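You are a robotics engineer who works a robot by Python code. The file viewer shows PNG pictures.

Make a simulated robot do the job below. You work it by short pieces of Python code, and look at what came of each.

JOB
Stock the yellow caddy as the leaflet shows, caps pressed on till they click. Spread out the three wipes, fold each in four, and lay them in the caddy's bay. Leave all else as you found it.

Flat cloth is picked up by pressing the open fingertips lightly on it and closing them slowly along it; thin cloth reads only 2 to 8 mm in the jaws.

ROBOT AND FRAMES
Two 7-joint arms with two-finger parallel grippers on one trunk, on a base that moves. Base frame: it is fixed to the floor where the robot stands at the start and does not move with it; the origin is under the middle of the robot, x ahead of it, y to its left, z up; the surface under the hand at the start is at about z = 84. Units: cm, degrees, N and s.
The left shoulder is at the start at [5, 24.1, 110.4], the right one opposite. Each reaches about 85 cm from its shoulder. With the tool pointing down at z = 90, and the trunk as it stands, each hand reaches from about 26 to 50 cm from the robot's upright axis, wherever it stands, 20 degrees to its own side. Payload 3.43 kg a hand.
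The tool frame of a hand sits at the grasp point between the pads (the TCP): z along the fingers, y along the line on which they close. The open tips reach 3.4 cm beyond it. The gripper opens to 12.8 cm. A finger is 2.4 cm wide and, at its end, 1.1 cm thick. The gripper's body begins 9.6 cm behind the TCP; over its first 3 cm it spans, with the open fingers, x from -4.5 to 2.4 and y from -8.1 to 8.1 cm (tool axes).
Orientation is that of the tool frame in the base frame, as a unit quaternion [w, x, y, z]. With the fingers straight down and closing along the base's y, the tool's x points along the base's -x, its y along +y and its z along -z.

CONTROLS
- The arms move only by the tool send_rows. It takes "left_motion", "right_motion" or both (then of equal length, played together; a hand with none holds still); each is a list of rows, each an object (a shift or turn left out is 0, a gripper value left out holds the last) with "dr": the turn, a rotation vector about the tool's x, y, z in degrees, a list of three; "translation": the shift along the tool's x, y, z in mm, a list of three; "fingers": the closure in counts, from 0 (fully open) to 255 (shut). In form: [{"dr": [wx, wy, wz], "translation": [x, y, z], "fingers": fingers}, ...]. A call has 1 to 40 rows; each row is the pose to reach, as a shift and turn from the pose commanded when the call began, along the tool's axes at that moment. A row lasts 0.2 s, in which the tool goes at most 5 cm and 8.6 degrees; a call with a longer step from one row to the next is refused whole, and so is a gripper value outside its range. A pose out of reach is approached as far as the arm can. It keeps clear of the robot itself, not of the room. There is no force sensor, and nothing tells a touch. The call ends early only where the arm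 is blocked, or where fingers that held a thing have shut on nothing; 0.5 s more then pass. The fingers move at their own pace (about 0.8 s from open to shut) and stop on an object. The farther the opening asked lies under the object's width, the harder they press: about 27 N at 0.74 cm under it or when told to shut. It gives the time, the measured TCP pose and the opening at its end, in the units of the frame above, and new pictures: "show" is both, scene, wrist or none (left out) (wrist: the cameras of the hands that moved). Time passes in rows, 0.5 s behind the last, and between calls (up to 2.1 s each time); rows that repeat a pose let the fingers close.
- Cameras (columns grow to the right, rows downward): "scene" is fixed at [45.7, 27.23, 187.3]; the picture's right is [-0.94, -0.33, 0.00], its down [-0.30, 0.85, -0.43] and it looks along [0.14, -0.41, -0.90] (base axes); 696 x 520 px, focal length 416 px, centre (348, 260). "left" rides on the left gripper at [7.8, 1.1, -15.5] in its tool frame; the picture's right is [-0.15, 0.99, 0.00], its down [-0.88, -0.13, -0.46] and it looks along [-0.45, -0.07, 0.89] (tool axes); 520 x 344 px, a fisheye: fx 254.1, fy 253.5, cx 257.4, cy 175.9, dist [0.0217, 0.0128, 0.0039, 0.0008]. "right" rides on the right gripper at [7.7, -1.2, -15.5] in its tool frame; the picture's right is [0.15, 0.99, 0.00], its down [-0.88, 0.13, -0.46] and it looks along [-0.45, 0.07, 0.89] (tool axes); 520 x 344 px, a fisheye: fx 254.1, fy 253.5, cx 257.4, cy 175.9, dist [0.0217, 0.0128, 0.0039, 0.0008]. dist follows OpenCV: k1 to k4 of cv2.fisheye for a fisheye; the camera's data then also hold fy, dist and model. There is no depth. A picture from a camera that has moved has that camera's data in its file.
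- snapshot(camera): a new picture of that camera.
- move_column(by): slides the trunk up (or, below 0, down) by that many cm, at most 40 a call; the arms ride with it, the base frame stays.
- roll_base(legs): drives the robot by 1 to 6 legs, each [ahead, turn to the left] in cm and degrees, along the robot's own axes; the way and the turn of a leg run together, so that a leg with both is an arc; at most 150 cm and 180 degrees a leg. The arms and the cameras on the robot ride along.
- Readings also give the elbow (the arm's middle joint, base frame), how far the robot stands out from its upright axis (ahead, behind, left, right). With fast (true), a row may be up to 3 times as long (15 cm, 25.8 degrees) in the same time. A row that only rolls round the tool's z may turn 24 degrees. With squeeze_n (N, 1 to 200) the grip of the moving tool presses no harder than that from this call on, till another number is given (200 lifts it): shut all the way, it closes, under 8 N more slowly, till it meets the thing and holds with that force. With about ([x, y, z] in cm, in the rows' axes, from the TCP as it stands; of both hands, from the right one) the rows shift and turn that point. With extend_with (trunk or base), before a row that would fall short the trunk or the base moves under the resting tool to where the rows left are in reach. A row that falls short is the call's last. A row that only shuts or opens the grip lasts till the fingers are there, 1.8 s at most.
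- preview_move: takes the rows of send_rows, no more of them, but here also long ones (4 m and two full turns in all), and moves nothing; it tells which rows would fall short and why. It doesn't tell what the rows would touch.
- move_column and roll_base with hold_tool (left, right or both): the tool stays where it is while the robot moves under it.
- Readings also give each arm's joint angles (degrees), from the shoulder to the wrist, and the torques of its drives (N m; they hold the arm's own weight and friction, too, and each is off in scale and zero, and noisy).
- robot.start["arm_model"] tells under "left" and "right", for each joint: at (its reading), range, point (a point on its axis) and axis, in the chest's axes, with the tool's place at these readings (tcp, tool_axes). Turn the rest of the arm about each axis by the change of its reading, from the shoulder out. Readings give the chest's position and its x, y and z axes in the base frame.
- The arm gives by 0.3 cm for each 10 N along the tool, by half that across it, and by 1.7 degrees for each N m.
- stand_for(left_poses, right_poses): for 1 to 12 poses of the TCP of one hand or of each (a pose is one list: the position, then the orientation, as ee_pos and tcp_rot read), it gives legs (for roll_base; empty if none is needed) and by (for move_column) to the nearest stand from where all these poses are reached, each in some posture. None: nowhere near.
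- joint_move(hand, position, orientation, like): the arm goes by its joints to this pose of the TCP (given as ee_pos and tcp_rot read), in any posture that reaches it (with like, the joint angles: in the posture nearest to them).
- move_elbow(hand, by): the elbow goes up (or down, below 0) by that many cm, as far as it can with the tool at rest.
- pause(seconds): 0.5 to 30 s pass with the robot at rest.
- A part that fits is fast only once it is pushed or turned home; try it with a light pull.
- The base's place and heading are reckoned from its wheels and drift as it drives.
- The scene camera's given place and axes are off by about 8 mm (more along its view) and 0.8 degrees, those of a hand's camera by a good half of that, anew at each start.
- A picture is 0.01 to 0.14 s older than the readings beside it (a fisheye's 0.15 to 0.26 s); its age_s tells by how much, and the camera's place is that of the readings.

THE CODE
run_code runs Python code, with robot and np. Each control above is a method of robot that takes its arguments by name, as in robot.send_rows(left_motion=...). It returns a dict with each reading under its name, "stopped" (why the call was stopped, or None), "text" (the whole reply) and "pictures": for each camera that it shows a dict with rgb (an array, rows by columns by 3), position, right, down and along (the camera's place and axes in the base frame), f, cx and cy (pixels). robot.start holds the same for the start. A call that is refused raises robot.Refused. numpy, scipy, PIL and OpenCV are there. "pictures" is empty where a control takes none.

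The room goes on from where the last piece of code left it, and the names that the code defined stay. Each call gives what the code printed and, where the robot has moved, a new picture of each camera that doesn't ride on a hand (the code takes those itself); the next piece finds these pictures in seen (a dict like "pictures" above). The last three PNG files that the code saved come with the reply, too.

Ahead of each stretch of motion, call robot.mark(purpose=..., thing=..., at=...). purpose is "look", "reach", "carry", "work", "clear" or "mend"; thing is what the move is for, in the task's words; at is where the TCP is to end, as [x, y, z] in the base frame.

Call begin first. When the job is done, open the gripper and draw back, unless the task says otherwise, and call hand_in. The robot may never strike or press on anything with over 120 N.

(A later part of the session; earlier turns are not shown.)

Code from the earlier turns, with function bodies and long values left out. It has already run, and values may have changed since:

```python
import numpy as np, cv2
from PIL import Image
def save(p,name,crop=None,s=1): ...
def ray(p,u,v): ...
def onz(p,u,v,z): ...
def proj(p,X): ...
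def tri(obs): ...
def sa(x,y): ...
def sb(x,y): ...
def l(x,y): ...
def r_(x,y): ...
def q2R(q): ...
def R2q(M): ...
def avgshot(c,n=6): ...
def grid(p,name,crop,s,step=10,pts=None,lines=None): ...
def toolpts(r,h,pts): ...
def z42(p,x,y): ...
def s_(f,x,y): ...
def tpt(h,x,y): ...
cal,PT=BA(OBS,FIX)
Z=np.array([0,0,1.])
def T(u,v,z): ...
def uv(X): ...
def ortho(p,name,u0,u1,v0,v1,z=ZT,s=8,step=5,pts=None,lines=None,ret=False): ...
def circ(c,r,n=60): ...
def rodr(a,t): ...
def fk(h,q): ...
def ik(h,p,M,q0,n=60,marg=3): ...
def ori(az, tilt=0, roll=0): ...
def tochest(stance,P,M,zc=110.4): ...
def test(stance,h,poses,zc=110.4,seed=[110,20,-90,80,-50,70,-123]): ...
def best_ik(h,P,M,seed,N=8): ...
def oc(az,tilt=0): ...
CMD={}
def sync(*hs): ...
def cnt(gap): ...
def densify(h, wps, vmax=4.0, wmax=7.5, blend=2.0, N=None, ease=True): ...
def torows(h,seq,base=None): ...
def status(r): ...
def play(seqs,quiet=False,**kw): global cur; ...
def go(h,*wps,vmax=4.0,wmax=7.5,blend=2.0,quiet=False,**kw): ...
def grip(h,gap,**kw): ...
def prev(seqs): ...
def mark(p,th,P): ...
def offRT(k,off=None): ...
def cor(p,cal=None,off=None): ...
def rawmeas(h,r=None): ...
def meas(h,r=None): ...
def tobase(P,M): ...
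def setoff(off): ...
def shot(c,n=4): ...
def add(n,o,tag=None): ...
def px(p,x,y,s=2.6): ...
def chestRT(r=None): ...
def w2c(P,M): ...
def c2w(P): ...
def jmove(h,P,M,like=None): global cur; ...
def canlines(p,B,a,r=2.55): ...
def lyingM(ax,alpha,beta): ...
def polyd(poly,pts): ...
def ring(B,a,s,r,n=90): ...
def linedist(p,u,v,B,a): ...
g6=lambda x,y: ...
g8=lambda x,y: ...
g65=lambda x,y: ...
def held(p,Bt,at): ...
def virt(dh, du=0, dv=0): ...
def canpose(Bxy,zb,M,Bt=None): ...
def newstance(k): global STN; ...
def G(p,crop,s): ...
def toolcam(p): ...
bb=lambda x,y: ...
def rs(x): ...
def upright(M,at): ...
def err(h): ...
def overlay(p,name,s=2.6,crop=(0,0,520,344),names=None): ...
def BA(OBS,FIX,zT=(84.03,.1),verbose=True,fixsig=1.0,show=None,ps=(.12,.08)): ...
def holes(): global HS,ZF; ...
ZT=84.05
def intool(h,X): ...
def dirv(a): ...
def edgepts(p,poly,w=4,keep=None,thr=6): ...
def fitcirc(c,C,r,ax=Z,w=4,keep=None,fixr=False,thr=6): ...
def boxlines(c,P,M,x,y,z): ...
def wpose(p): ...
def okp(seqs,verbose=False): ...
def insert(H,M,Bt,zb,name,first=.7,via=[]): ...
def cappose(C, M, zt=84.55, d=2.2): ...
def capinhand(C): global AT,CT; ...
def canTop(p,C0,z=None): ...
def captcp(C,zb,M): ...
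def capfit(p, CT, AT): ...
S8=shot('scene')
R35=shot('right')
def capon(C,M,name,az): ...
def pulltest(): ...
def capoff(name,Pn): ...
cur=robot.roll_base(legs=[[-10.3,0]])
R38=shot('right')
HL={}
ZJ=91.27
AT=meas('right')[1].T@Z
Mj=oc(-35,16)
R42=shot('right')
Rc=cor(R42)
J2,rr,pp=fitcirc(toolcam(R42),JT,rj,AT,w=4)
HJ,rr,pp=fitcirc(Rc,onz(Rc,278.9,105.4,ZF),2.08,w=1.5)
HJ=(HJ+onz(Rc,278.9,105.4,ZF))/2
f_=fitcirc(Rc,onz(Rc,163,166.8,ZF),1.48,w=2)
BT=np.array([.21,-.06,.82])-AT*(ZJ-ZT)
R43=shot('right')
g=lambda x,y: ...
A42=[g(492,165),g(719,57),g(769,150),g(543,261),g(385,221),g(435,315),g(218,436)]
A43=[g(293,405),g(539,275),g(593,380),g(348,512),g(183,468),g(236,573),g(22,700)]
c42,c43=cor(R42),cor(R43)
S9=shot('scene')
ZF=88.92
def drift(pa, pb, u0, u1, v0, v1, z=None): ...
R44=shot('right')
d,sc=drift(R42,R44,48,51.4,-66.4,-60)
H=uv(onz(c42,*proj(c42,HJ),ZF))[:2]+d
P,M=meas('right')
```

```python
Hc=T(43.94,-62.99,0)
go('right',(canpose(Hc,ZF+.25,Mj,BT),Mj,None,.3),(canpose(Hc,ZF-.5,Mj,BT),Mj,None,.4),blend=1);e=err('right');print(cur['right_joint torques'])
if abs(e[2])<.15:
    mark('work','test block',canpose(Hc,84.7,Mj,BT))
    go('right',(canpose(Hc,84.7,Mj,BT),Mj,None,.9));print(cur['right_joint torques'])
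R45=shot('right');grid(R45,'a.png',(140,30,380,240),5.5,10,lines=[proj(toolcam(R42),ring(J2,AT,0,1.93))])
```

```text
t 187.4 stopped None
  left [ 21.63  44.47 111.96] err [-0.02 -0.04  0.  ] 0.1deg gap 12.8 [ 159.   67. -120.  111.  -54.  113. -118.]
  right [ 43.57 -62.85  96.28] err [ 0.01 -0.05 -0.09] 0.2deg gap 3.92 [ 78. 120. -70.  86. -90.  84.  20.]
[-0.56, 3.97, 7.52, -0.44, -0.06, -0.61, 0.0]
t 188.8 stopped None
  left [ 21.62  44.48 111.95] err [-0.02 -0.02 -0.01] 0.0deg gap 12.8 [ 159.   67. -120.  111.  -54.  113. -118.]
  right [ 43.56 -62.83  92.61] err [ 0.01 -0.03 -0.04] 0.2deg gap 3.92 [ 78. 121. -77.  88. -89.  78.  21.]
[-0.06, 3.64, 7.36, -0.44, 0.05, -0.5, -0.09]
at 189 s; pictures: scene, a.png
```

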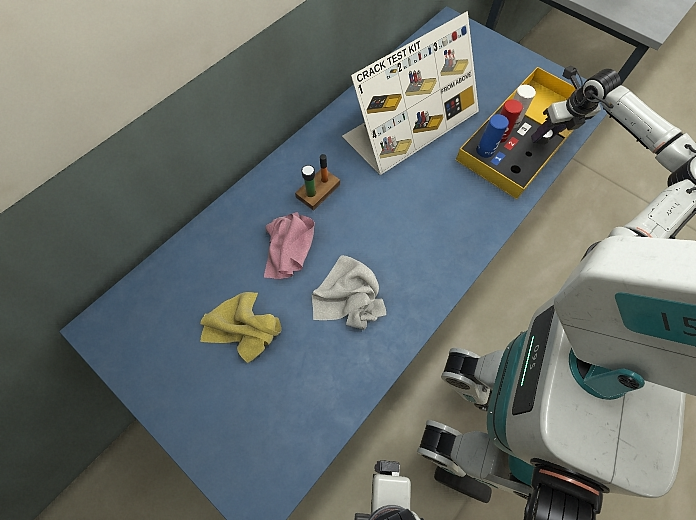

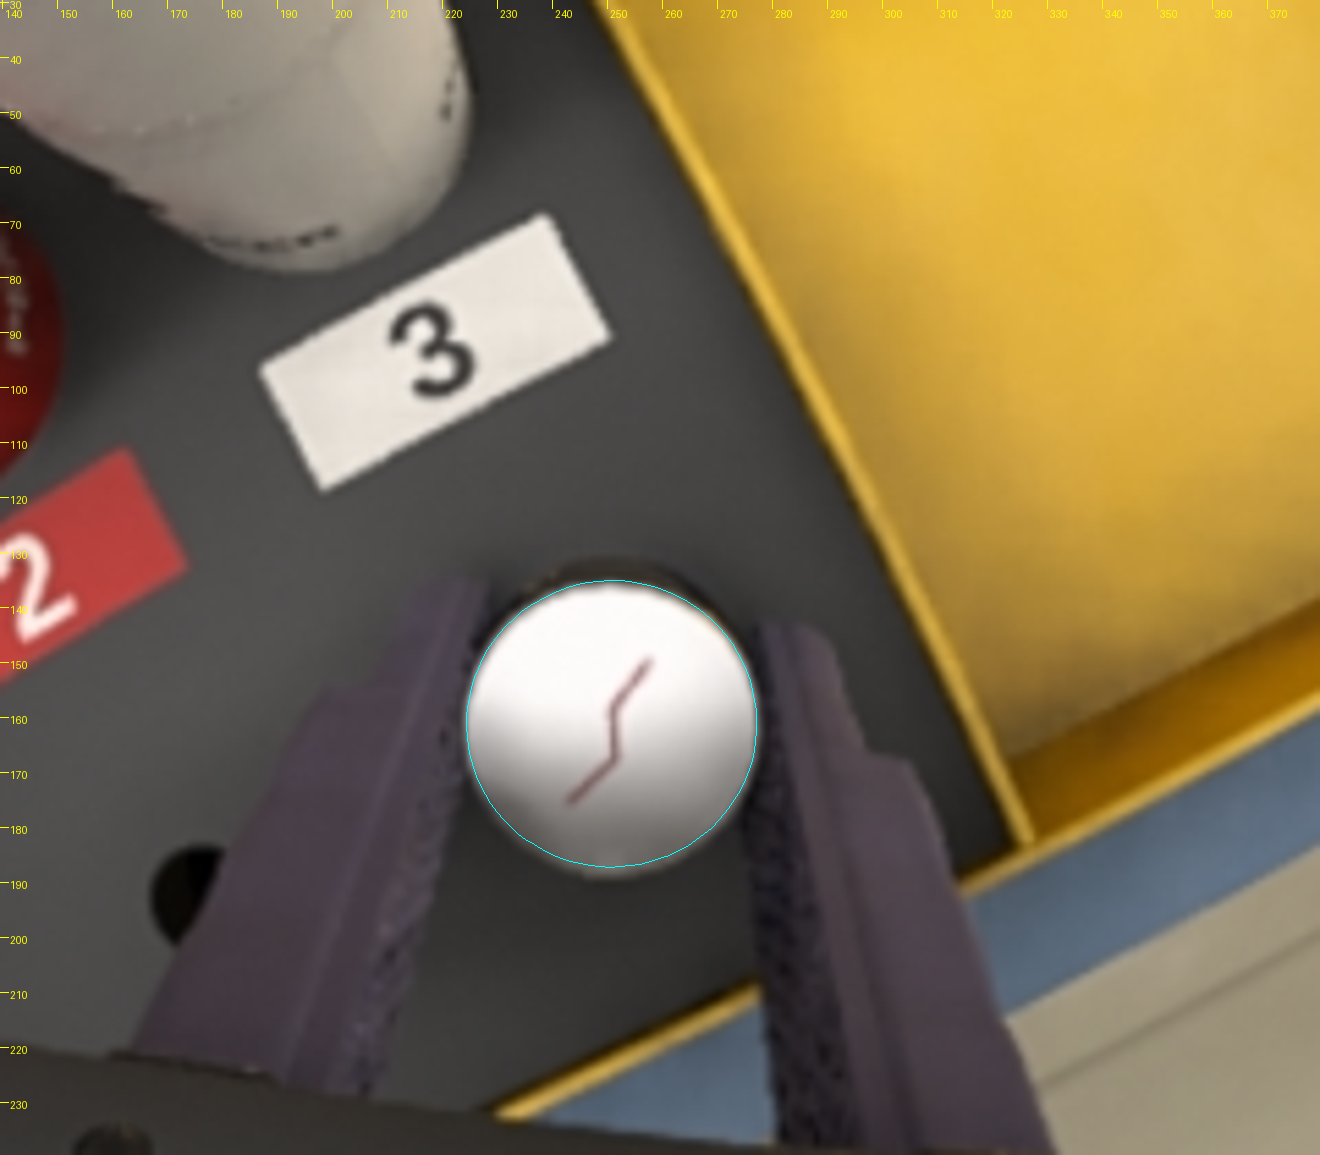

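```python
mark('clear','test block',CMD['right'][0]+Z*7)
grip('right',5.2,quiet=True)
P0,M0=CMD['right'];Mc=oc(22,33);Pc=cappose(PT['marker'],Mc,93.4,2.0);print(uv(Pc))
good=[]
for m1,a1,t1 in [((46,-38,100),-15,30),((48,-36,100),-5,38),((46,-34,99),0,38)]:
  for m2,a2,t2 in [((62,-20,102),15,36),((60,-20,100),15,38)]:
    w=[(P0-4.5*M0[:,2],M0,None,1.8),(T(40,-53,100),oc(-30,20),None,3),(T(*m1),oc(a1,t1),None,3.5),(T(*m2),oc(a2,t2),5,3.5),(Pc-7*Mc[:,2],Mc,5,2)]
    if okp({'right':densify('right',w+[(Pc,Mc),(Pc+T(-.5,0,4),Mc)])}): good.append(w);print('OK',m1,m2)
mark('reach','marker',Pc);go('right',*good[0])
R46=shot('right');Rc=cor(R46)
grid(R46,'a.png',(140,40,360,240),6,10,lines=[proj(Rc,circ([*PT[n][:2],z],r0)) for n,r0 in(('marker',.9),('torch',1.65)) for z in(86,96.87)])
```

```text
[ 83.12 -10.19  96.91]
OK (46, -38, 100) (62, -20, 102)
OK (46, -38, 100) (60, -20, 100)
OK (48, -36, 100) (62, -20, 102)
OK (48, -36, 100) (60, -20, 100)
OK (46, -34, 99) (62, -20, 102)
OK (46, -34, 99) (60, -20, 100)
t 195.6 stopped None
  left [ 21.62  44.49 111.94] err [-0.03 -0.01 -0.02] 0.1deg gap 12.8 [ 159.   67. -120.  111.  -54.  113. -118.]
  right [ 79.57 -11.57 102.67] err [-0.02  0.04 -0.11] 0.2deg gap 4.93 [  89.   41.  -61.   60. -112.   82.   10.]
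at 196 s; pictures: scene, a.png
```

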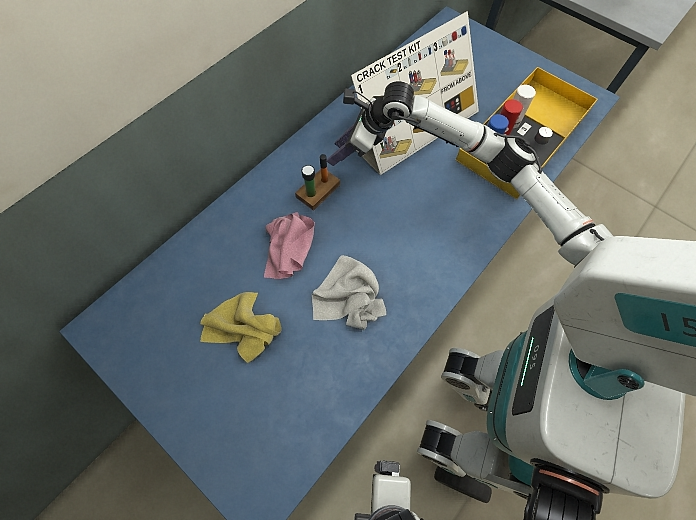

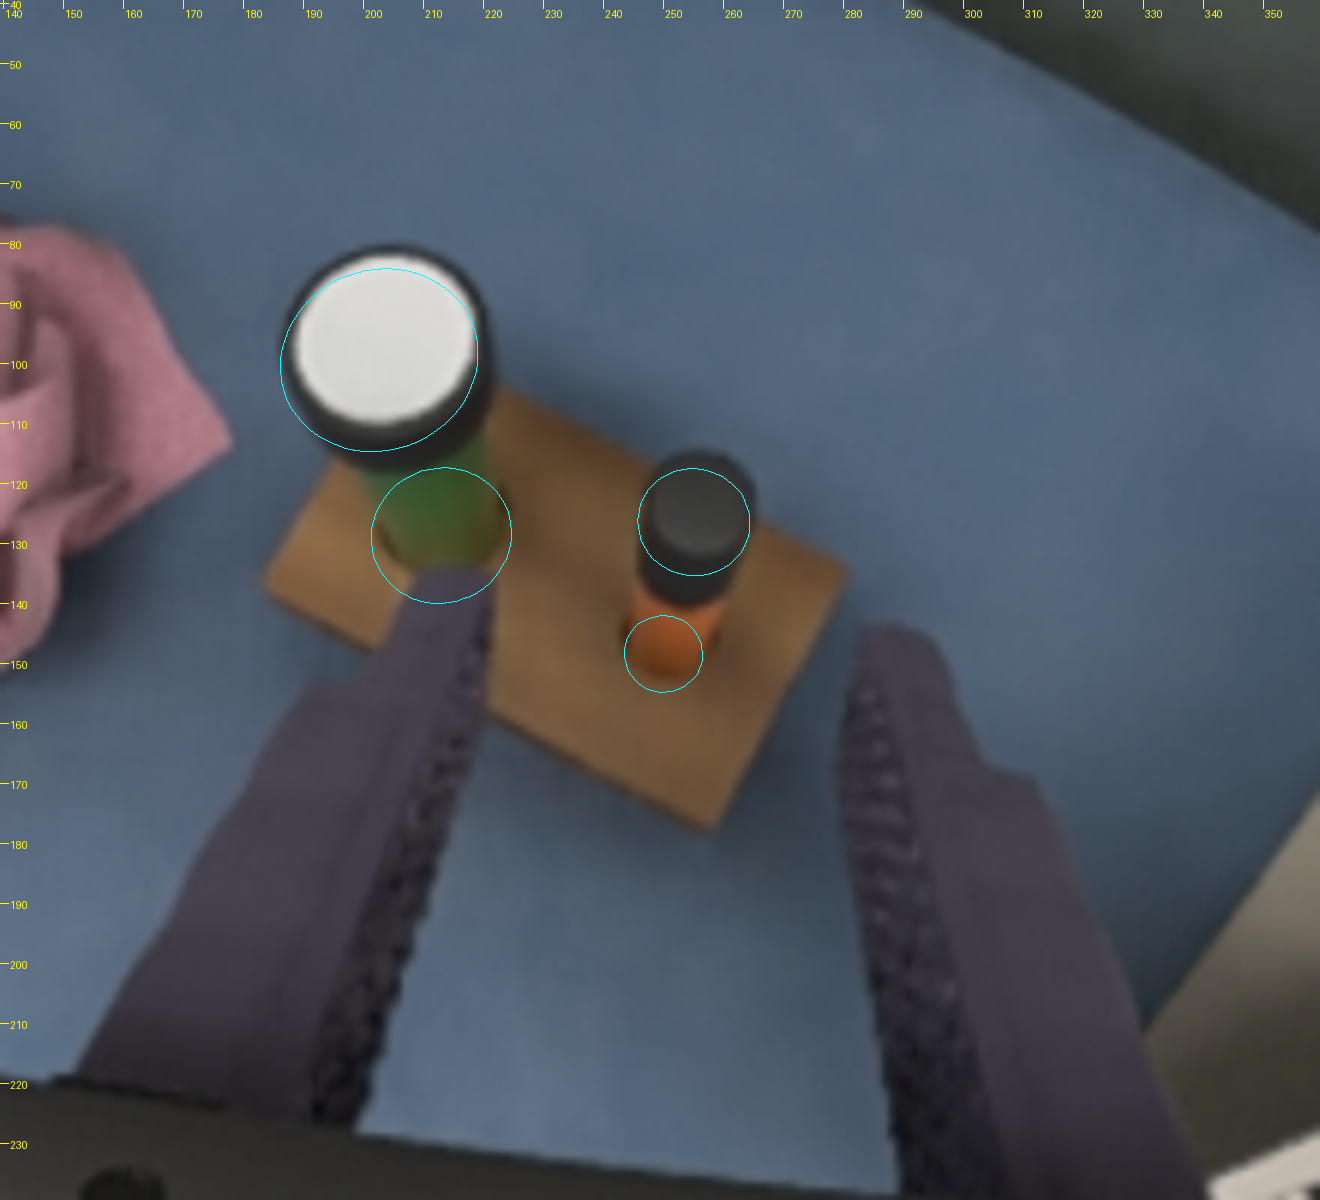

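```python
ZM=96.87;C,rm,pp=fitcirc(Rc,onz(Rc,256.3,123.2,ZM),.88,w=2,keep=lambda u,v:v<128,thr=3);print(uv(C),rm,uv(onz(Rc,256.3,123.2,ZM)))
C=onz(Rc,256.3,123.2,ZM);Ctorch=onz(Rc,203.7,96,ZM);print('torch',uv(Ctorch))
Pc=cappose(C,Mc,93.4,2.0)
go('right',(Pc-3.5*Mc[:,2],Mc,4.2,1.1),(Pc,Mc,3.4,.8),quiet=True)
R47=shot('right')
grip('right',0,squeeze_n=20)
R48=shot('right');AT=meas('right')[1].T@Z;c0=intool('right',C)
mark('carry','marker',HL['hm']+Z*8)
go('right',(Pc+Z*3,Mc,None,.9),(Pc+T(-1.5,-.5,6),Mc,None,1.2))
R49=shot('right');S10=shot('scene')
im=[]
for p in(R47,R48,R49):
    grid(p,'t.png',(215,115,290,225),6.5,10,lines=[proj(toolcam(p),ring(c0,AT,s,.88)) for s in(0,-12.5)]);im.append(np.array(Image.open('t.png')))
Image.fromarray(np.hstack(im)).save('a.png');print(c0,AT)
P,M=meas('right');grid(S10,'b.png',(290,105,370,205),10,5,lines=[proj(cor(S10),ring(P+M@c0,M@AT,s,.88)) for s in(0,-12.5)])
```

```text
[84.43 -9.72 96.87] 0.9407072342224666 [84.47 -9.71 96.87]
torch [84.4  -3.77 96.87]
t 199.6 stopped None
  left [ 21.62  44.49 111.94] err [-0.03 -0.01 -0.02] 0.0deg gap 12.8 [ 159.   67. -120.  111.  -54.  113. -118.]
  right [ 83.47 -10.13  96.81] err [ 0.01 -0.01 -0.1 ] 0.2deg gap 1.76 [  86.   34.  -62.   46. -113.   73.    4.]
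t 201.5 stopped None
  left [ 21.61  44.5  111.94] err [-0.04 -0.01 -0.02] 0.0deg gap 12.8 [ 159.   67. -120.  111.  -54.  113. -118.]
  right [ 81.96 -10.58 102.8 ] err [-0.    0.04 -0.11] 0.2deg gap 1.76 [  91.   35.  -62.   49. -113.   80.    6.]
[ 0.95 -0.01  0.54] [ 0.54  0.   -0.84]
at 201 s; pictures: scene, t.png, a.png, b.png
```

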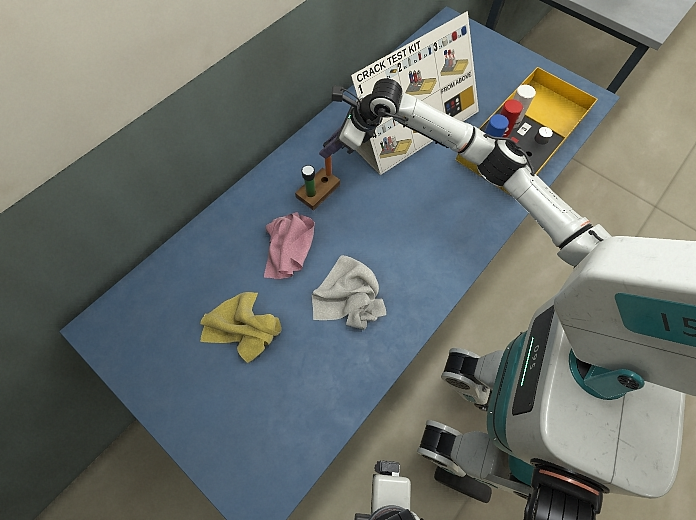

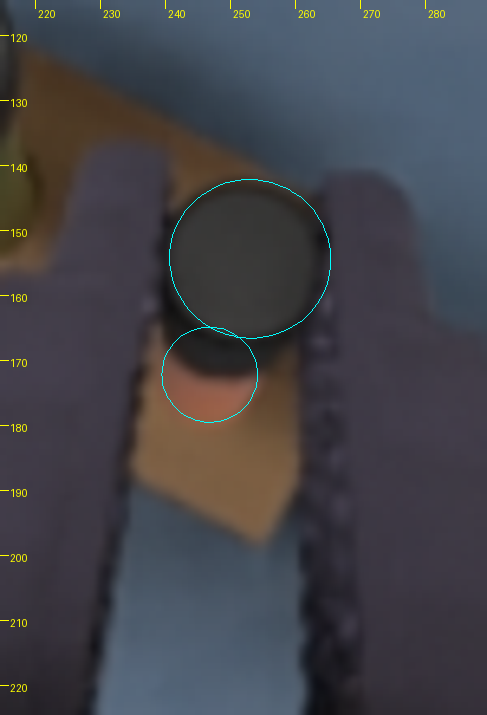

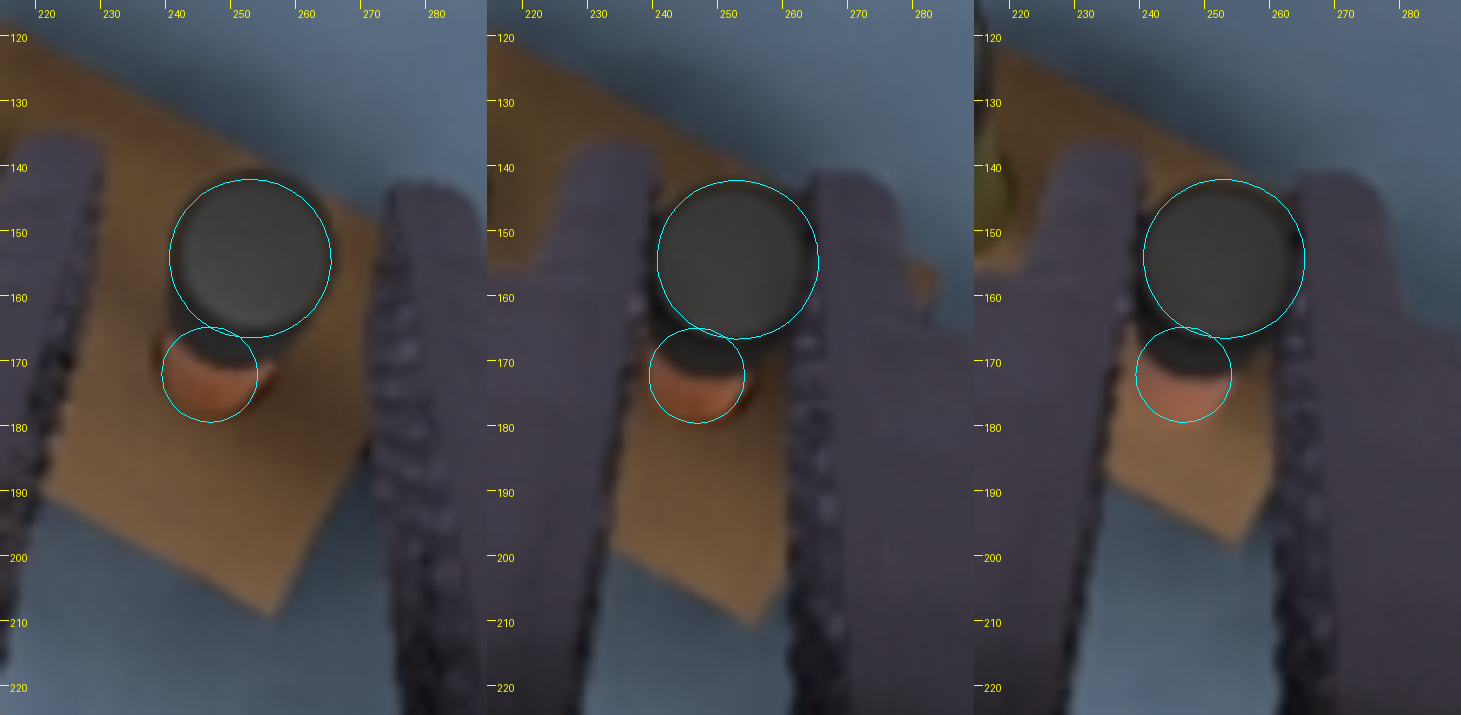

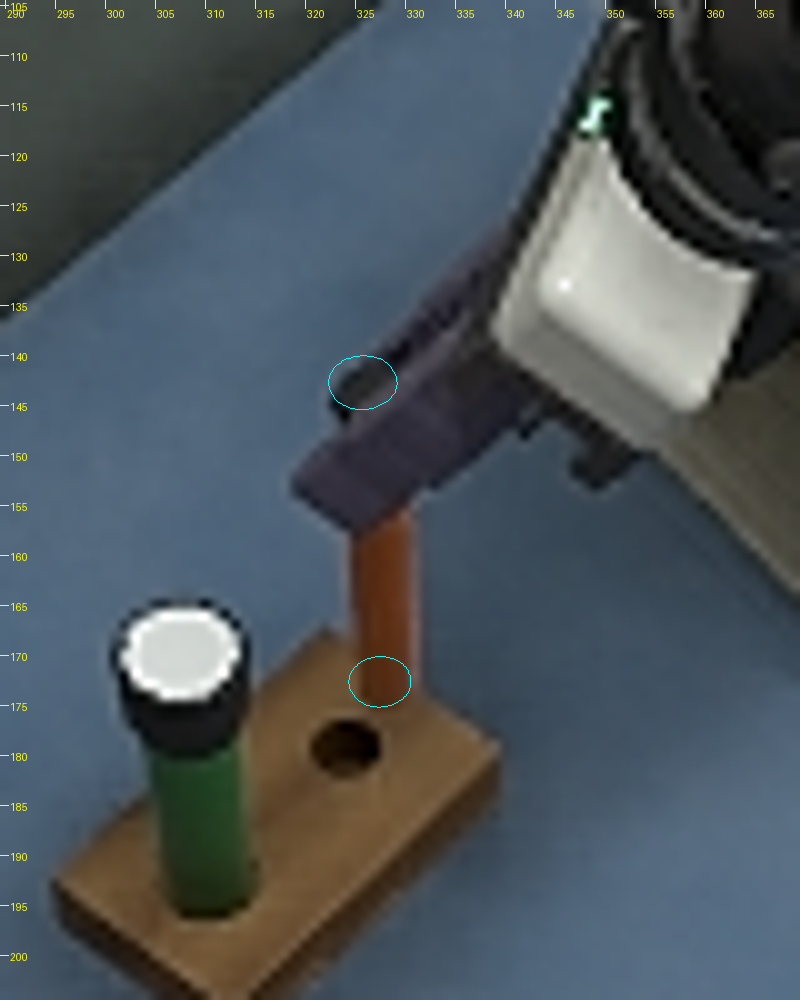

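```python
c35=cor(R35);HM35,rr,_=fitcirc(c35,onz(c35,317.8,141.2,ZF),.96,w=2);print(uv(HM35),rr)
g=lambda x,y:(160+x/6-.5,10+y/6-.5)
L35=np.array([onz(c35,*g(x,y),ZF) for x,y in[(954,281),(1030,339),(909,499),(834,440)]]);print(uv(L35)[:,:2].T)
LM=12.4;BT=c0-AT*LM+[0,-.03,0];Mm=oc(-45,33);Hm=T(43.87,-55.48,ZF)
P0,M0=CMD['right'];good=[]
for m2,a2,t2,m1,a1,t1 in [((64,-18,103),12,34,(50,-34,103),-15,33),((62,-18,102),12,38,(50,-33,102),-5,38)]:
    w=[(T(*m2),oc(a2,t2),None,3),(T(*m1),oc(a1,t1),None,3),(T(43,-47,104),oc(-38,33),None,2.5),(canpose(Hm,ZF+2.5,Mm,BT),Mm,None,1.6),(canpose(Hm,ZF+.9,Mm,BT),Mm,None,.7)]
    if okp({'right':densify('right',w+[(canpose(Hm,84.5,Mm,BT),Mm)])}): good.append(w);print('OK',m1)
go('right',*good[0])
R50=shot('right');Rc=cor(R50)
print(drift(R35,R50,48.2,51.3,-66.6,-60.4))
grid(R50,'a.png',(150,40,370,240),6,10,lines=[proj(toolcam(R50),ring(BT,AT,s,.85)) for s in(0,LM)]+[proj(Rc,circ(Hm,.97))])
```

```text
[ 43.7  -55.97  88.92] 0.9779600374382215
[[ 50.74  48.48  48.54  50.75]
 [-65.96 -66.   -60.9  -60.93]]
OK (50, -34, 103)
OK (50, -33, 102)
t 207.7 stopped None
  left [ 21.62  44.49 111.95] err [-0.03 -0.01 -0.01] 0.0deg gap 12.8 [ 159.   67. -120.  111.  -54.  114. -118.]
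  right [ 43.05 -54.74 102.08] err [ 0.02 -0.02 -0.08] 0.2deg gap 1.76 [  85.  128.  -65.  118. -104.   87.   52.]
(array([0.32, 0.44]), 0.9946717619895935)
at 208 s; pictures: scene, a.png
```

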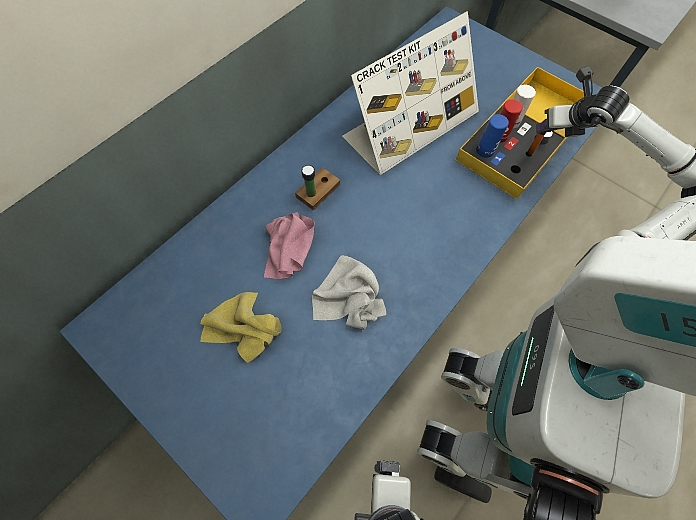

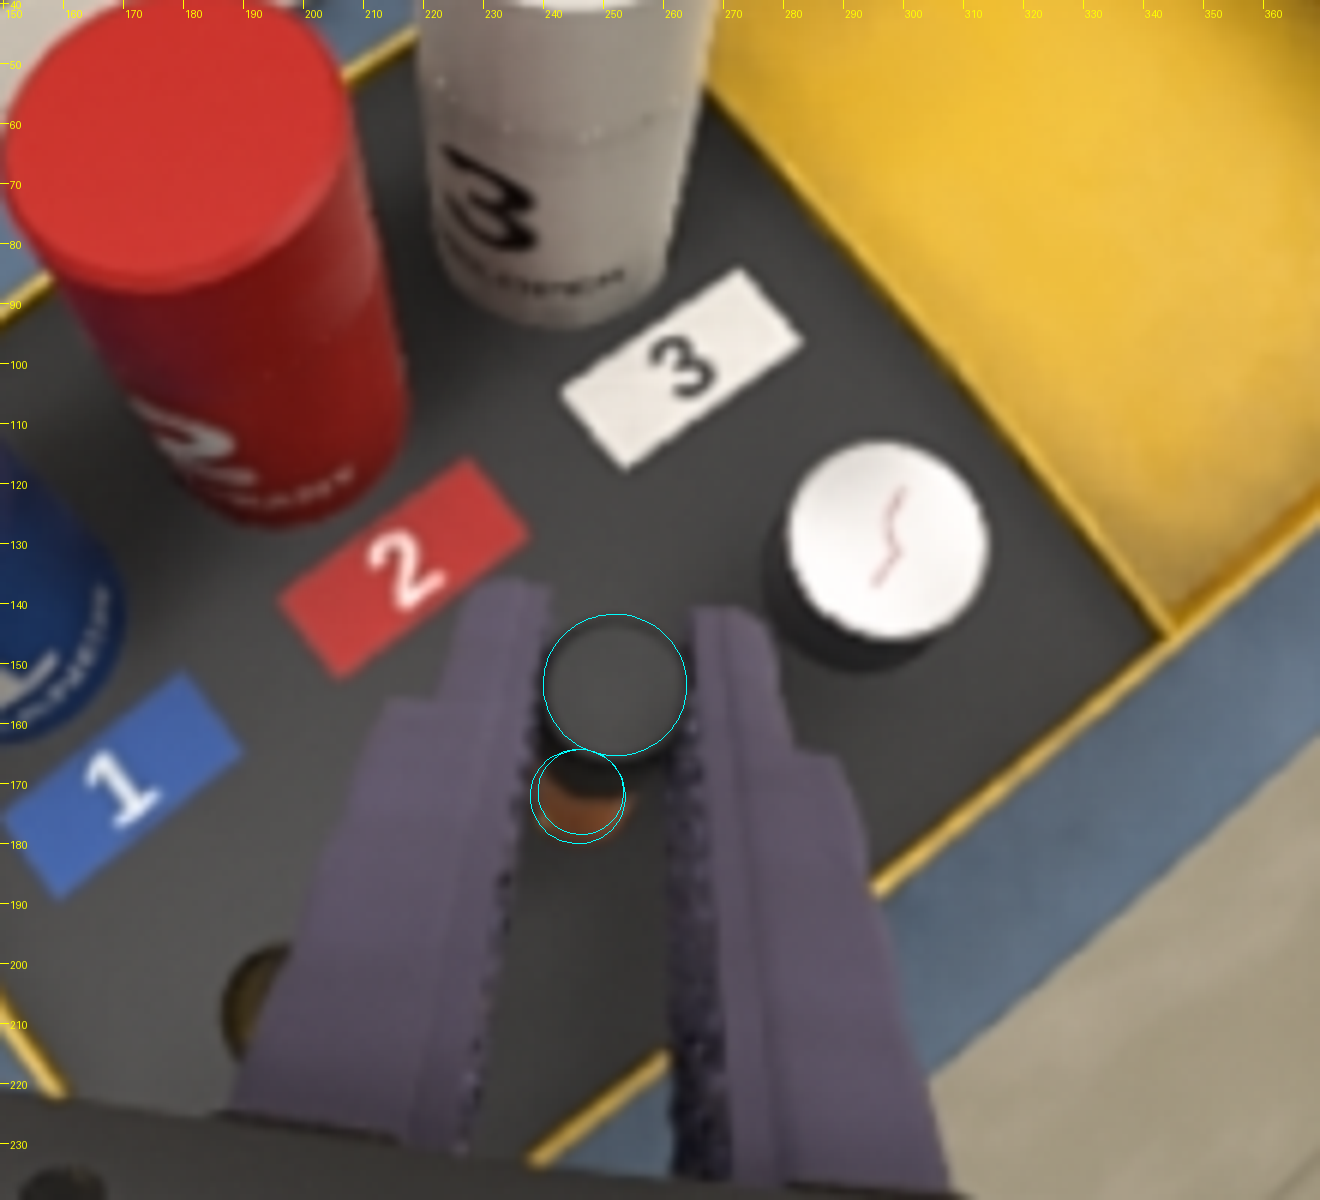

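```python
d3,_=drift(R35,R50,48.2,51.3,-66.6,-60.4);d2,s2=drift(R35,R50,48.2,51.3,-59,-54.5);print(d3,d2,s2)
g=lambda x,y:(150+x/6-.5,40+y/6-.5)
L50=np.array([onz(Rc,*g(x,y),ZF) for x,y in[(740,267),(804,342),(626,470),(559,394)]]);print(uv(L50-L35)[:,:2].T)
for p in (R49,R50):
    F,rr,pp=fitcirc(toolcam(p),BT+[-.08,0,-.05],.88,AT,w=2.2,keep=lambda u,v:v>173,fixr=True,thr=2);print(F,len(pp),BT)
grid(R50,'a.png',(228,150,268,190),25,5,pts=pp,lines=[proj(toolcam(R50),ring(F,AT,0,.88))])
P,M=meas('right');print('foot',uv(P+M@F),'hole',uv(HM35)[:2]+(d3+d2)/2)
```

```text
[0.32 0.44] [0.28 0.44] 0.9891058802604675
[[0.36 0.37 0.25 0.27]
 [0.44 0.47 0.37 0.49]]
[-5.85 -0.08 10.91] 28 [-5.77 -0.06 10.96]
[-5.88 -0.03 10.89] 34 [-5.77 -0.06 10.96]
foot [ 43.74 -55.43  89.74] hole [ 44.   -55.53]
at 208 s; pictures: a.png
```

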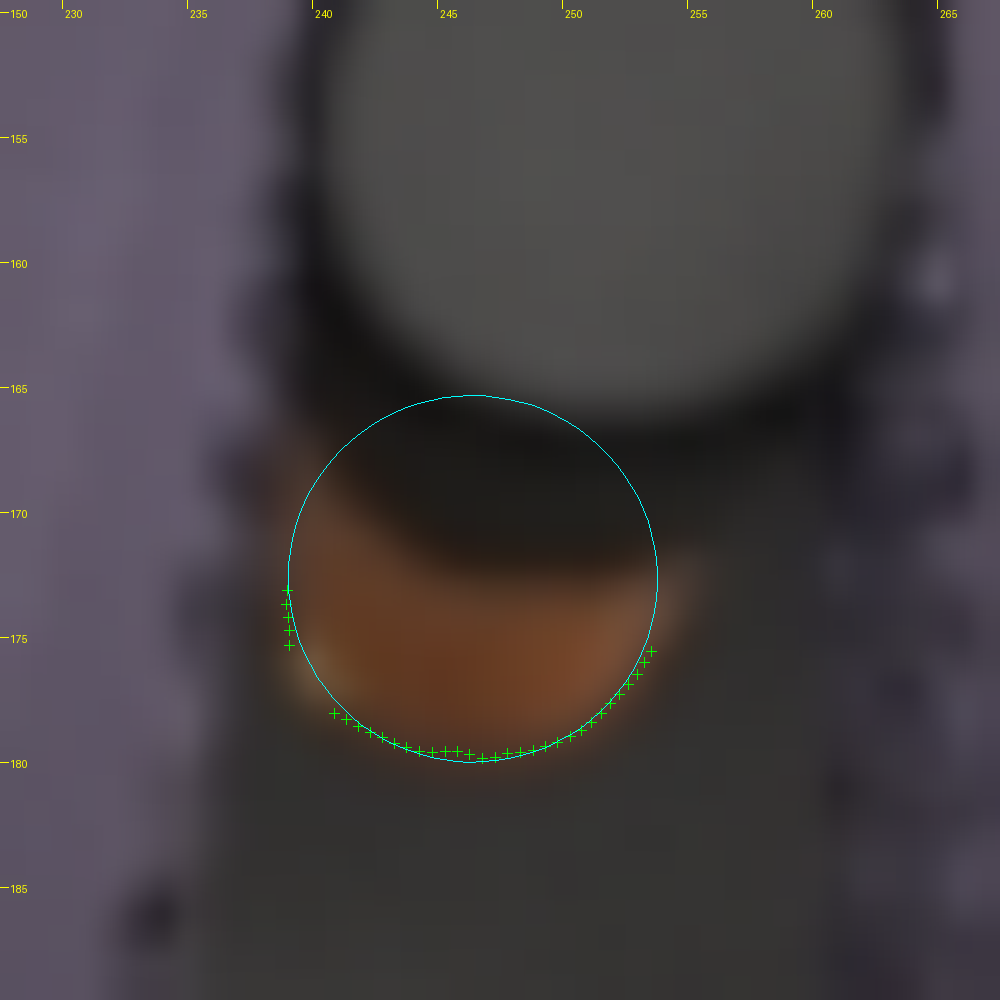

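```python
def sink(corr,hfoot,zb,name,first=.55):
    P0,M0=CMD['right'];Pn=P0+T(corr[0],corr[1],0)
    mark('work',name,Pn-Z*(hfoot-zb))
    go('right',(Pn-Z*.3,M0,None,.25),(Pn-Z*(hfoot-ZF+first),M0,None,.4),blend=1);e=err('right');print(cur['right_joint torques'])
    return Pn,abs(e[2])<.16
Pn,ok=sink((.22,-.08),89.74,84.7,'marker')
R51=shot('right');F2,rr,pp=fitcirc(toolcam(R51),BT+AT*LM,.85,AT,w=2.2,thr=2);print(F2,BT+AT*LM)
grid(R51,'a.png',(190,100,310,220),9,10,lines=[proj(toolcam(R51),ring(F,AT,s,.88)) for s in(0,LM)])
```

```text
t 209.1 stopped None
  left [ 21.62  44.49 111.95] err [-0.03 -0.01 -0.01] 0.0deg gap 12.8 [ 159.   67. -120.  111.  -54.  114. -118.]
  right [ 43.32 -54.83 100.68] err [ 0.08 -0.03 -0.11] 0.2deg gap 1.76 [  85.  128.  -68.  118. -105.   85.   53.]
[-1.27, 1.56, 6.71, -0.88, -0.45, -0.42, -0.06]
[ 0.93 -0.08  0.52] [ 0.95 -0.04  0.54]
at 209 s; pictures: scene, a.png
```

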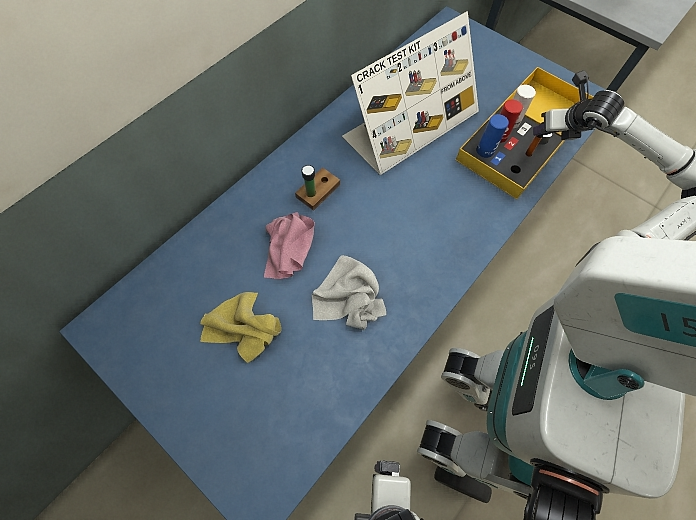

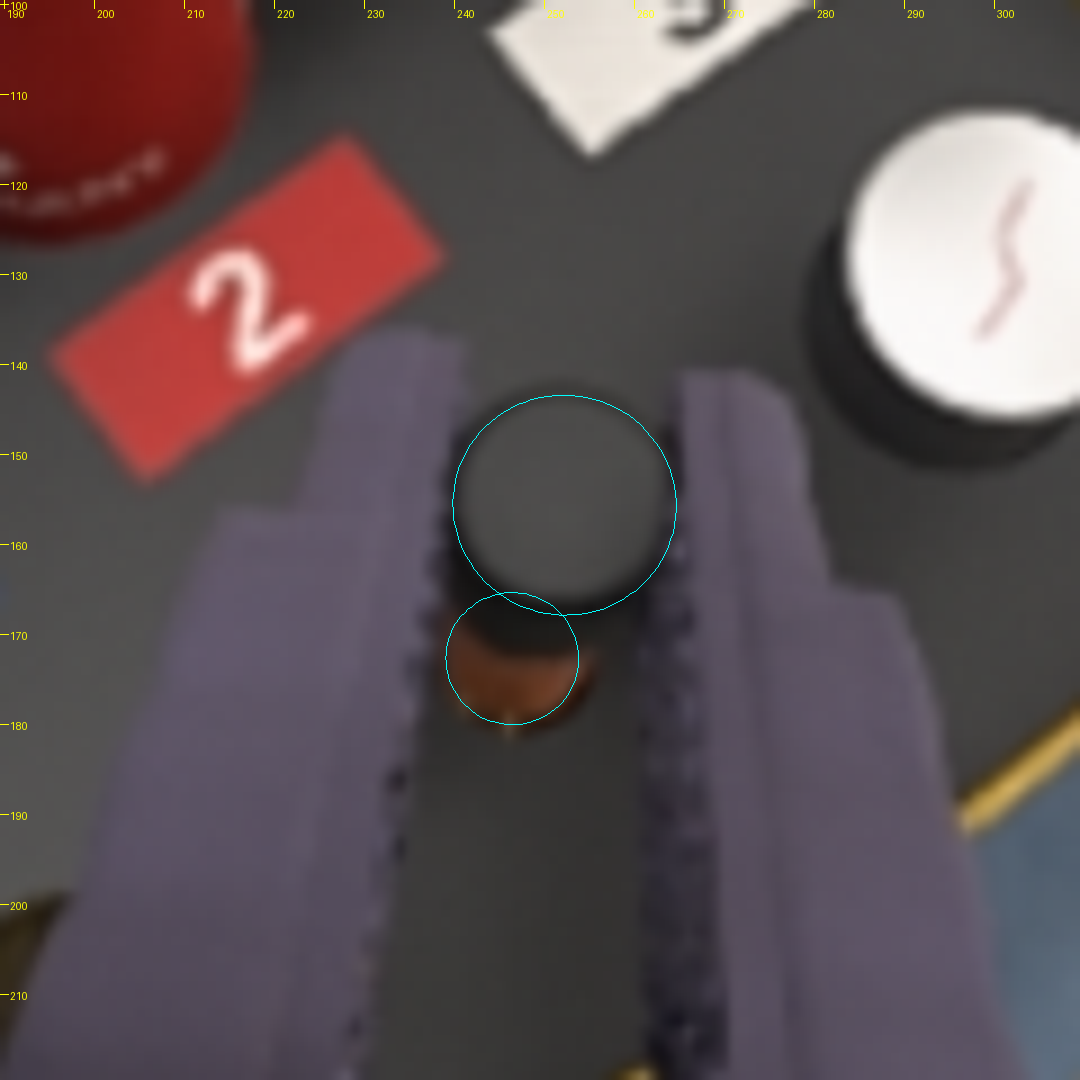

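```python
M0=CMD['right'][1];Pd=Pn+T(-.06,0,-(89.74-84.75))
go('right',(Pd,M0,None,.9));assert abs(err('right')[2])<.25
R52=shot('right')
mark('clear','marker',Pd+Z*6);grip('right',3.2,quiet=True)
R53=shot('right')
P0,M0=CMD['right'];Mc=oc(14,34);Pc=cappose(Ctorch,Mc,93.6,2.0);print(uv(Pc))
good=[]
for m1,a1,t1 in [((46,-36,101),-15,33),((48,-34,100),-5,38)]:
  for m2,a2,t2 in [((62,-15,102),12,36),((60,-16,100),15,38)]:
    w=[(P0-4.5*M0[:,2],M0,None,1.8),(T(*m1),oc(a1,t1),None,3.2),(T(*m2),oc(a2,t2),7.5,3.5),(Pc-7*Mc[:,2],Mc,7.5,2)]
    if okp({'right':densify('right',w+[(Pc,Mc),(Pc+T(-.5,0,4),Mc)])}): good.append(w);print('OK',m1,m2)
mark('reach','torch',Pc);go('right',*good[0])
R54=shot('right');Rc=cor(R54)
C,rt,pp=fitcirc(Rc,Ctorch,1.5,w=4);print(uv(C),rt)
grid(R54,'a.png',(140,40,360,240),6,10,pts=pp)
S11=shot('scene');grid(S11,'b.png',(470,70,580,190),9,10)
```

```text
t 210.7 stopped None
  left [ 21.61  44.49 111.94] err [-0.04 -0.01 -0.02] 0.0deg gap 12.8 [ 159.   67. -120.  111.  -54.  113. -118.]
  right [ 43.18 -54.81  97.07] err [-0.   -0.01 -0.1 ] 0.2deg gap 1.76 [  86.  130.  -76.  121. -109.   80.   55.]
[83.32 -4.04 97.09]
OK (46, -36, 101) (62, -15, 102)
OK (46, -36, 101) (60, -16, 100)
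OK (48, -34, 100) (62, -15, 102)
OK (48, -34, 100) (60, -16, 100)
t 217.6 stopped None
  left [ 21.61  44.49 111.95] err [-0.04 -0.01 -0.01] 0.1deg gap 12.8 [ 159.   67. -120.  111.  -54.  113. -118.]
  right [ 79.52  -5.   102.79] err [-0.   -0.01 -0.1 ] 0.2deg gap 7.48 [  91.   33.  -65.   60. -118.   82.   26.]
[84.48 -3.81 96.87] 1.5190916727785295
at 218 s; pictures: scene, a.png, b.png
```

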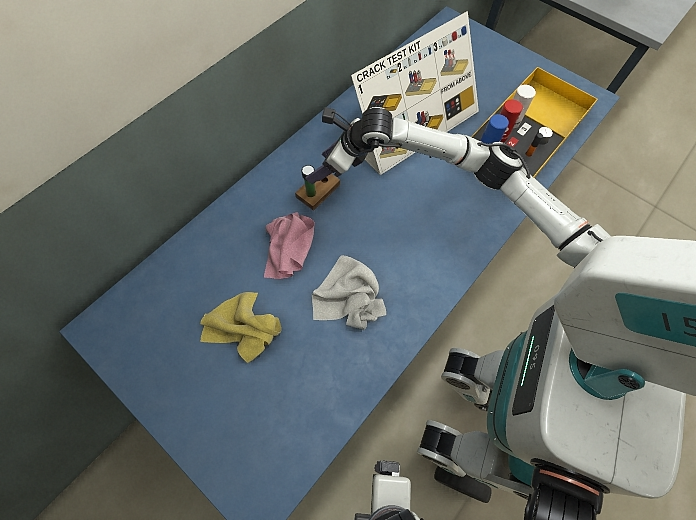

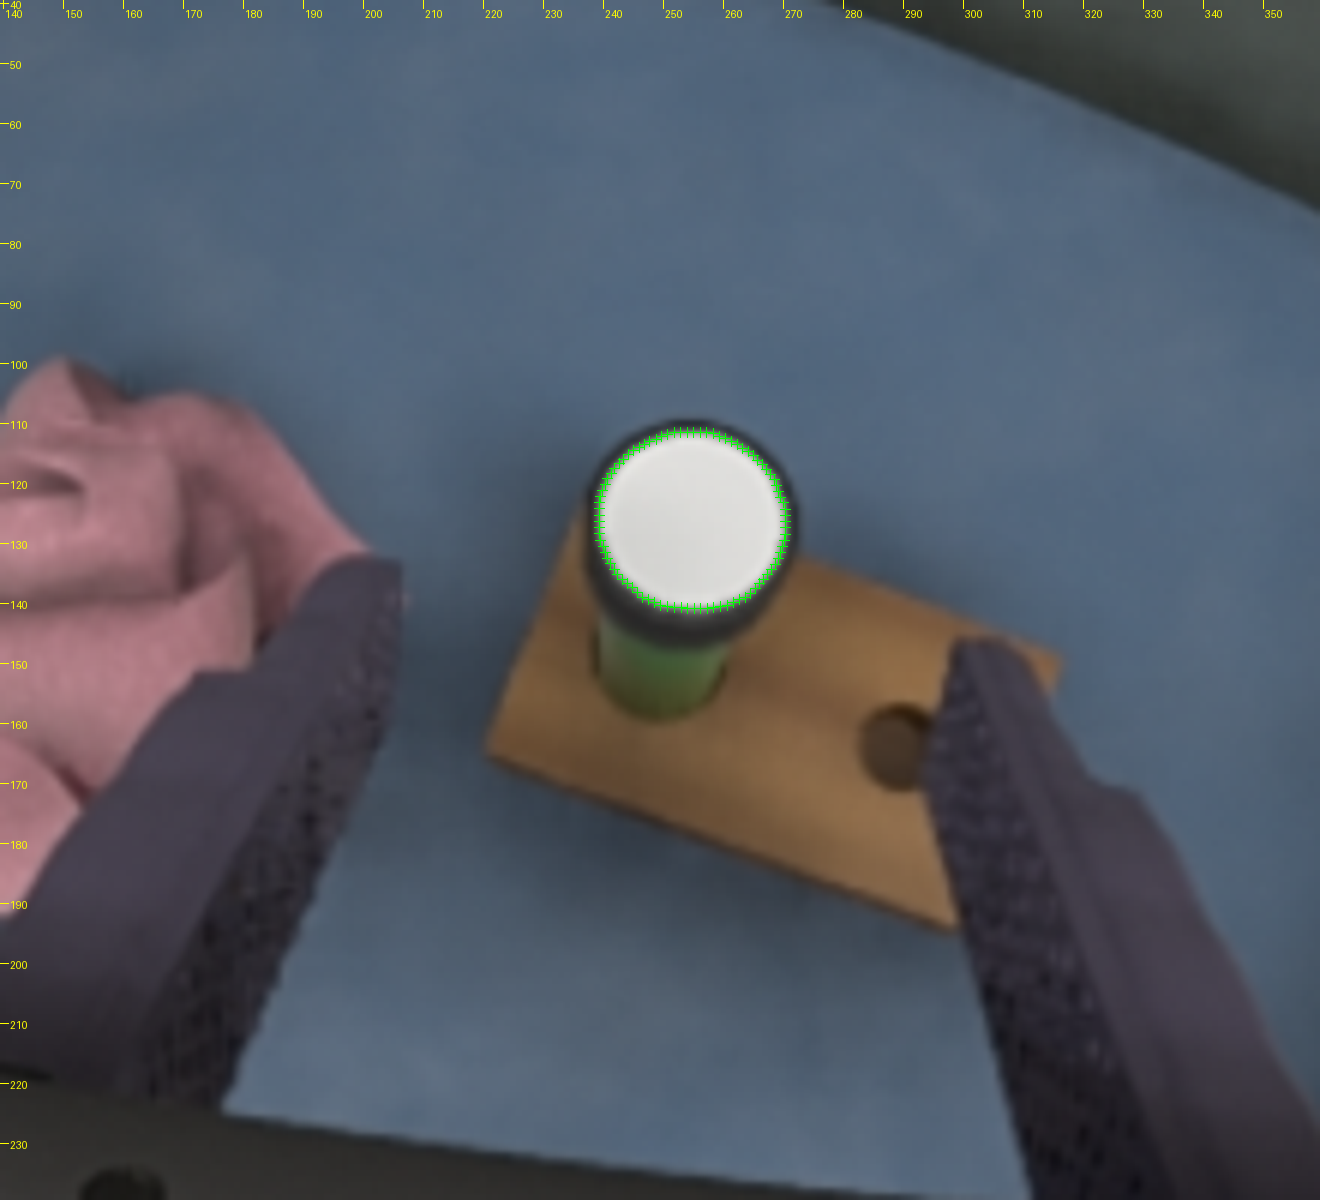

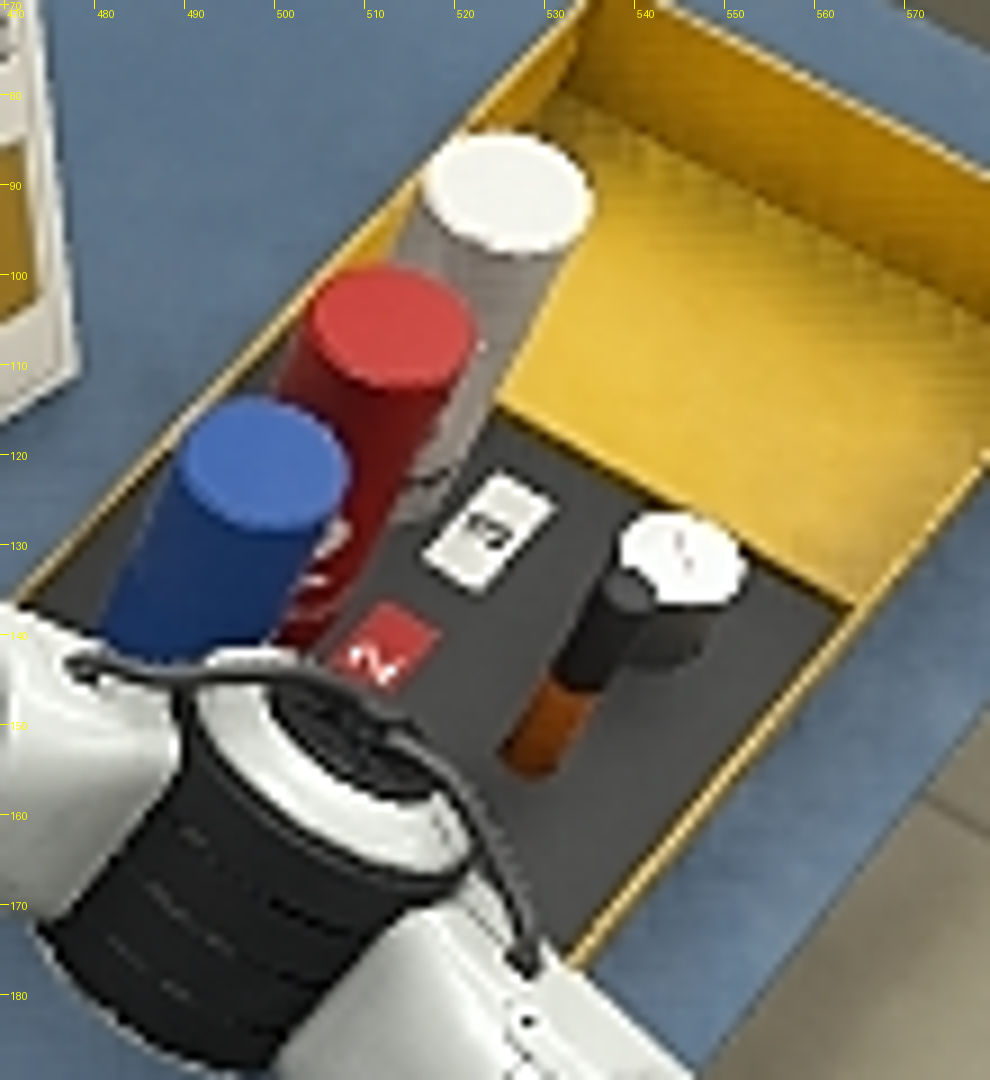

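```python
Pc=cappose(C,Mc,93.6,2.0)
go('right',(Pc-3.5*Mc[:,2],Mc,6.5,1.1),(Pc,Mc,5.2,.8),quiet=True)
grip('right',0,squeeze_n=24)
AT=meas('right')[1].T@Z;c0=intool('right',C);R55=shot('right')
TT,rr,pp=fitcirc(toolcam(R55),c0,1.5,AT,w=4);print(TT,c0,rr)
LT=12.4;BT=TT-AT*LT;Mt=oc(-45,34)
HT=T(43.95,-48.0,ZF);good=[]
for m2,a2,t2,m1,a1,t1 in [((64,-15,103),12,34,(50,-31,103),-15,34),((62,-15,102),12,38,(50,-30,102),-5,38)]:
    w=[(Pc+Z*3.2,Mc,None,.9),(Pc+T(-2,-.7,6),Mc,None,1.5),(T(*m2),oc(a2,t2),None,3),(T(*m1),oc(a1,t1),None,3),(T(44,-41,104),oc(-38,34),None,2.5),(canpose(HT,ZF+2.5,Mt,BT),Mt,None,1.6),(canpose(HT,ZF+.9,Mt,BT),Mt,None,.7)]
    if okp({'right':densify('right',w+[(canpose(HT,84.5,Mt,BT),Mt)])}): good.append(w);print('OK',m1)
mark('carry','torch',canpose(HT,84.7,Mt,BT));go('right',*good[0])
R56=shot('right');Rc=cor(R56)
c38=cor(R38);HT38,rr,_=fitcirc(c38,onz(c38,319.3,117.5,ZF),1.47,w=2.5);print(uv(HT38),rr)
print(drift(R38,R56,48.3,51.4,-51.2,-46.5),drift(R42,R56,48.3,51.4,-58.8,-52.8))
T2,rr,pp=fitcirc(toolcam(R56),TT,1.5,AT,w=3);print(T2)
grid(R56,'a.png',(150,60,350,240),6.5,10,lines=[proj(toolcam(R56),ring(BT,AT,s,r0)) for s,r0 in((0,1.37),(LT,1.5))]+[proj(Rc,circ(HT,1.47))])
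S12=shot('scene');P,M=meas('right');grid(S12,'b.png',(490,120,570,190),13,5,lines=[proj(cor(S12),ring(P+M@BT,M@AT,0,1.37))])
```

```text
t 221.2 stopped None
  left [ 21.62  44.49 111.94] err [-0.03 -0.01 -0.02] 0.0deg gap 12.8 [ 159.   67. -120.  111.  -54.  113. -118.]
  right [83.39 -4.08 96.95] err [ 0.    0.   -0.14] 0.3deg gap 3.47 [  87.   27.  -66.   46. -119.   72.   21.]
[ 0.83 -0.1   0.66] [0.88 0.   0.69] 1.508698735818675
OK (50, -31, 103)
OK (50, -30, 102)
t 228.1 stopped None
  left [ 21.62  44.49 111.95] err [-0.03 -0.01 -0.01] 0.0deg gap 12.8 [ 159.   67. -120.  111.  -54.  113. -118.]
  right [ 43.17 -47.41 102.22] err [-0.02 -0.09 -0.08] 0.3deg gap 3.47 [  84.  124.  -61.  130. -103.   94.   66.]
[ 43.99 -47.97  88.92] 1.4627771919061725
(array([-0.  , -0.12]), 0.6298434734344482) (array([0.04, 0.36]), 0.985879123210907)
[ 0.8  -0.06  0.64]
at 228 s; pictures: scene, a.png, b.png
```

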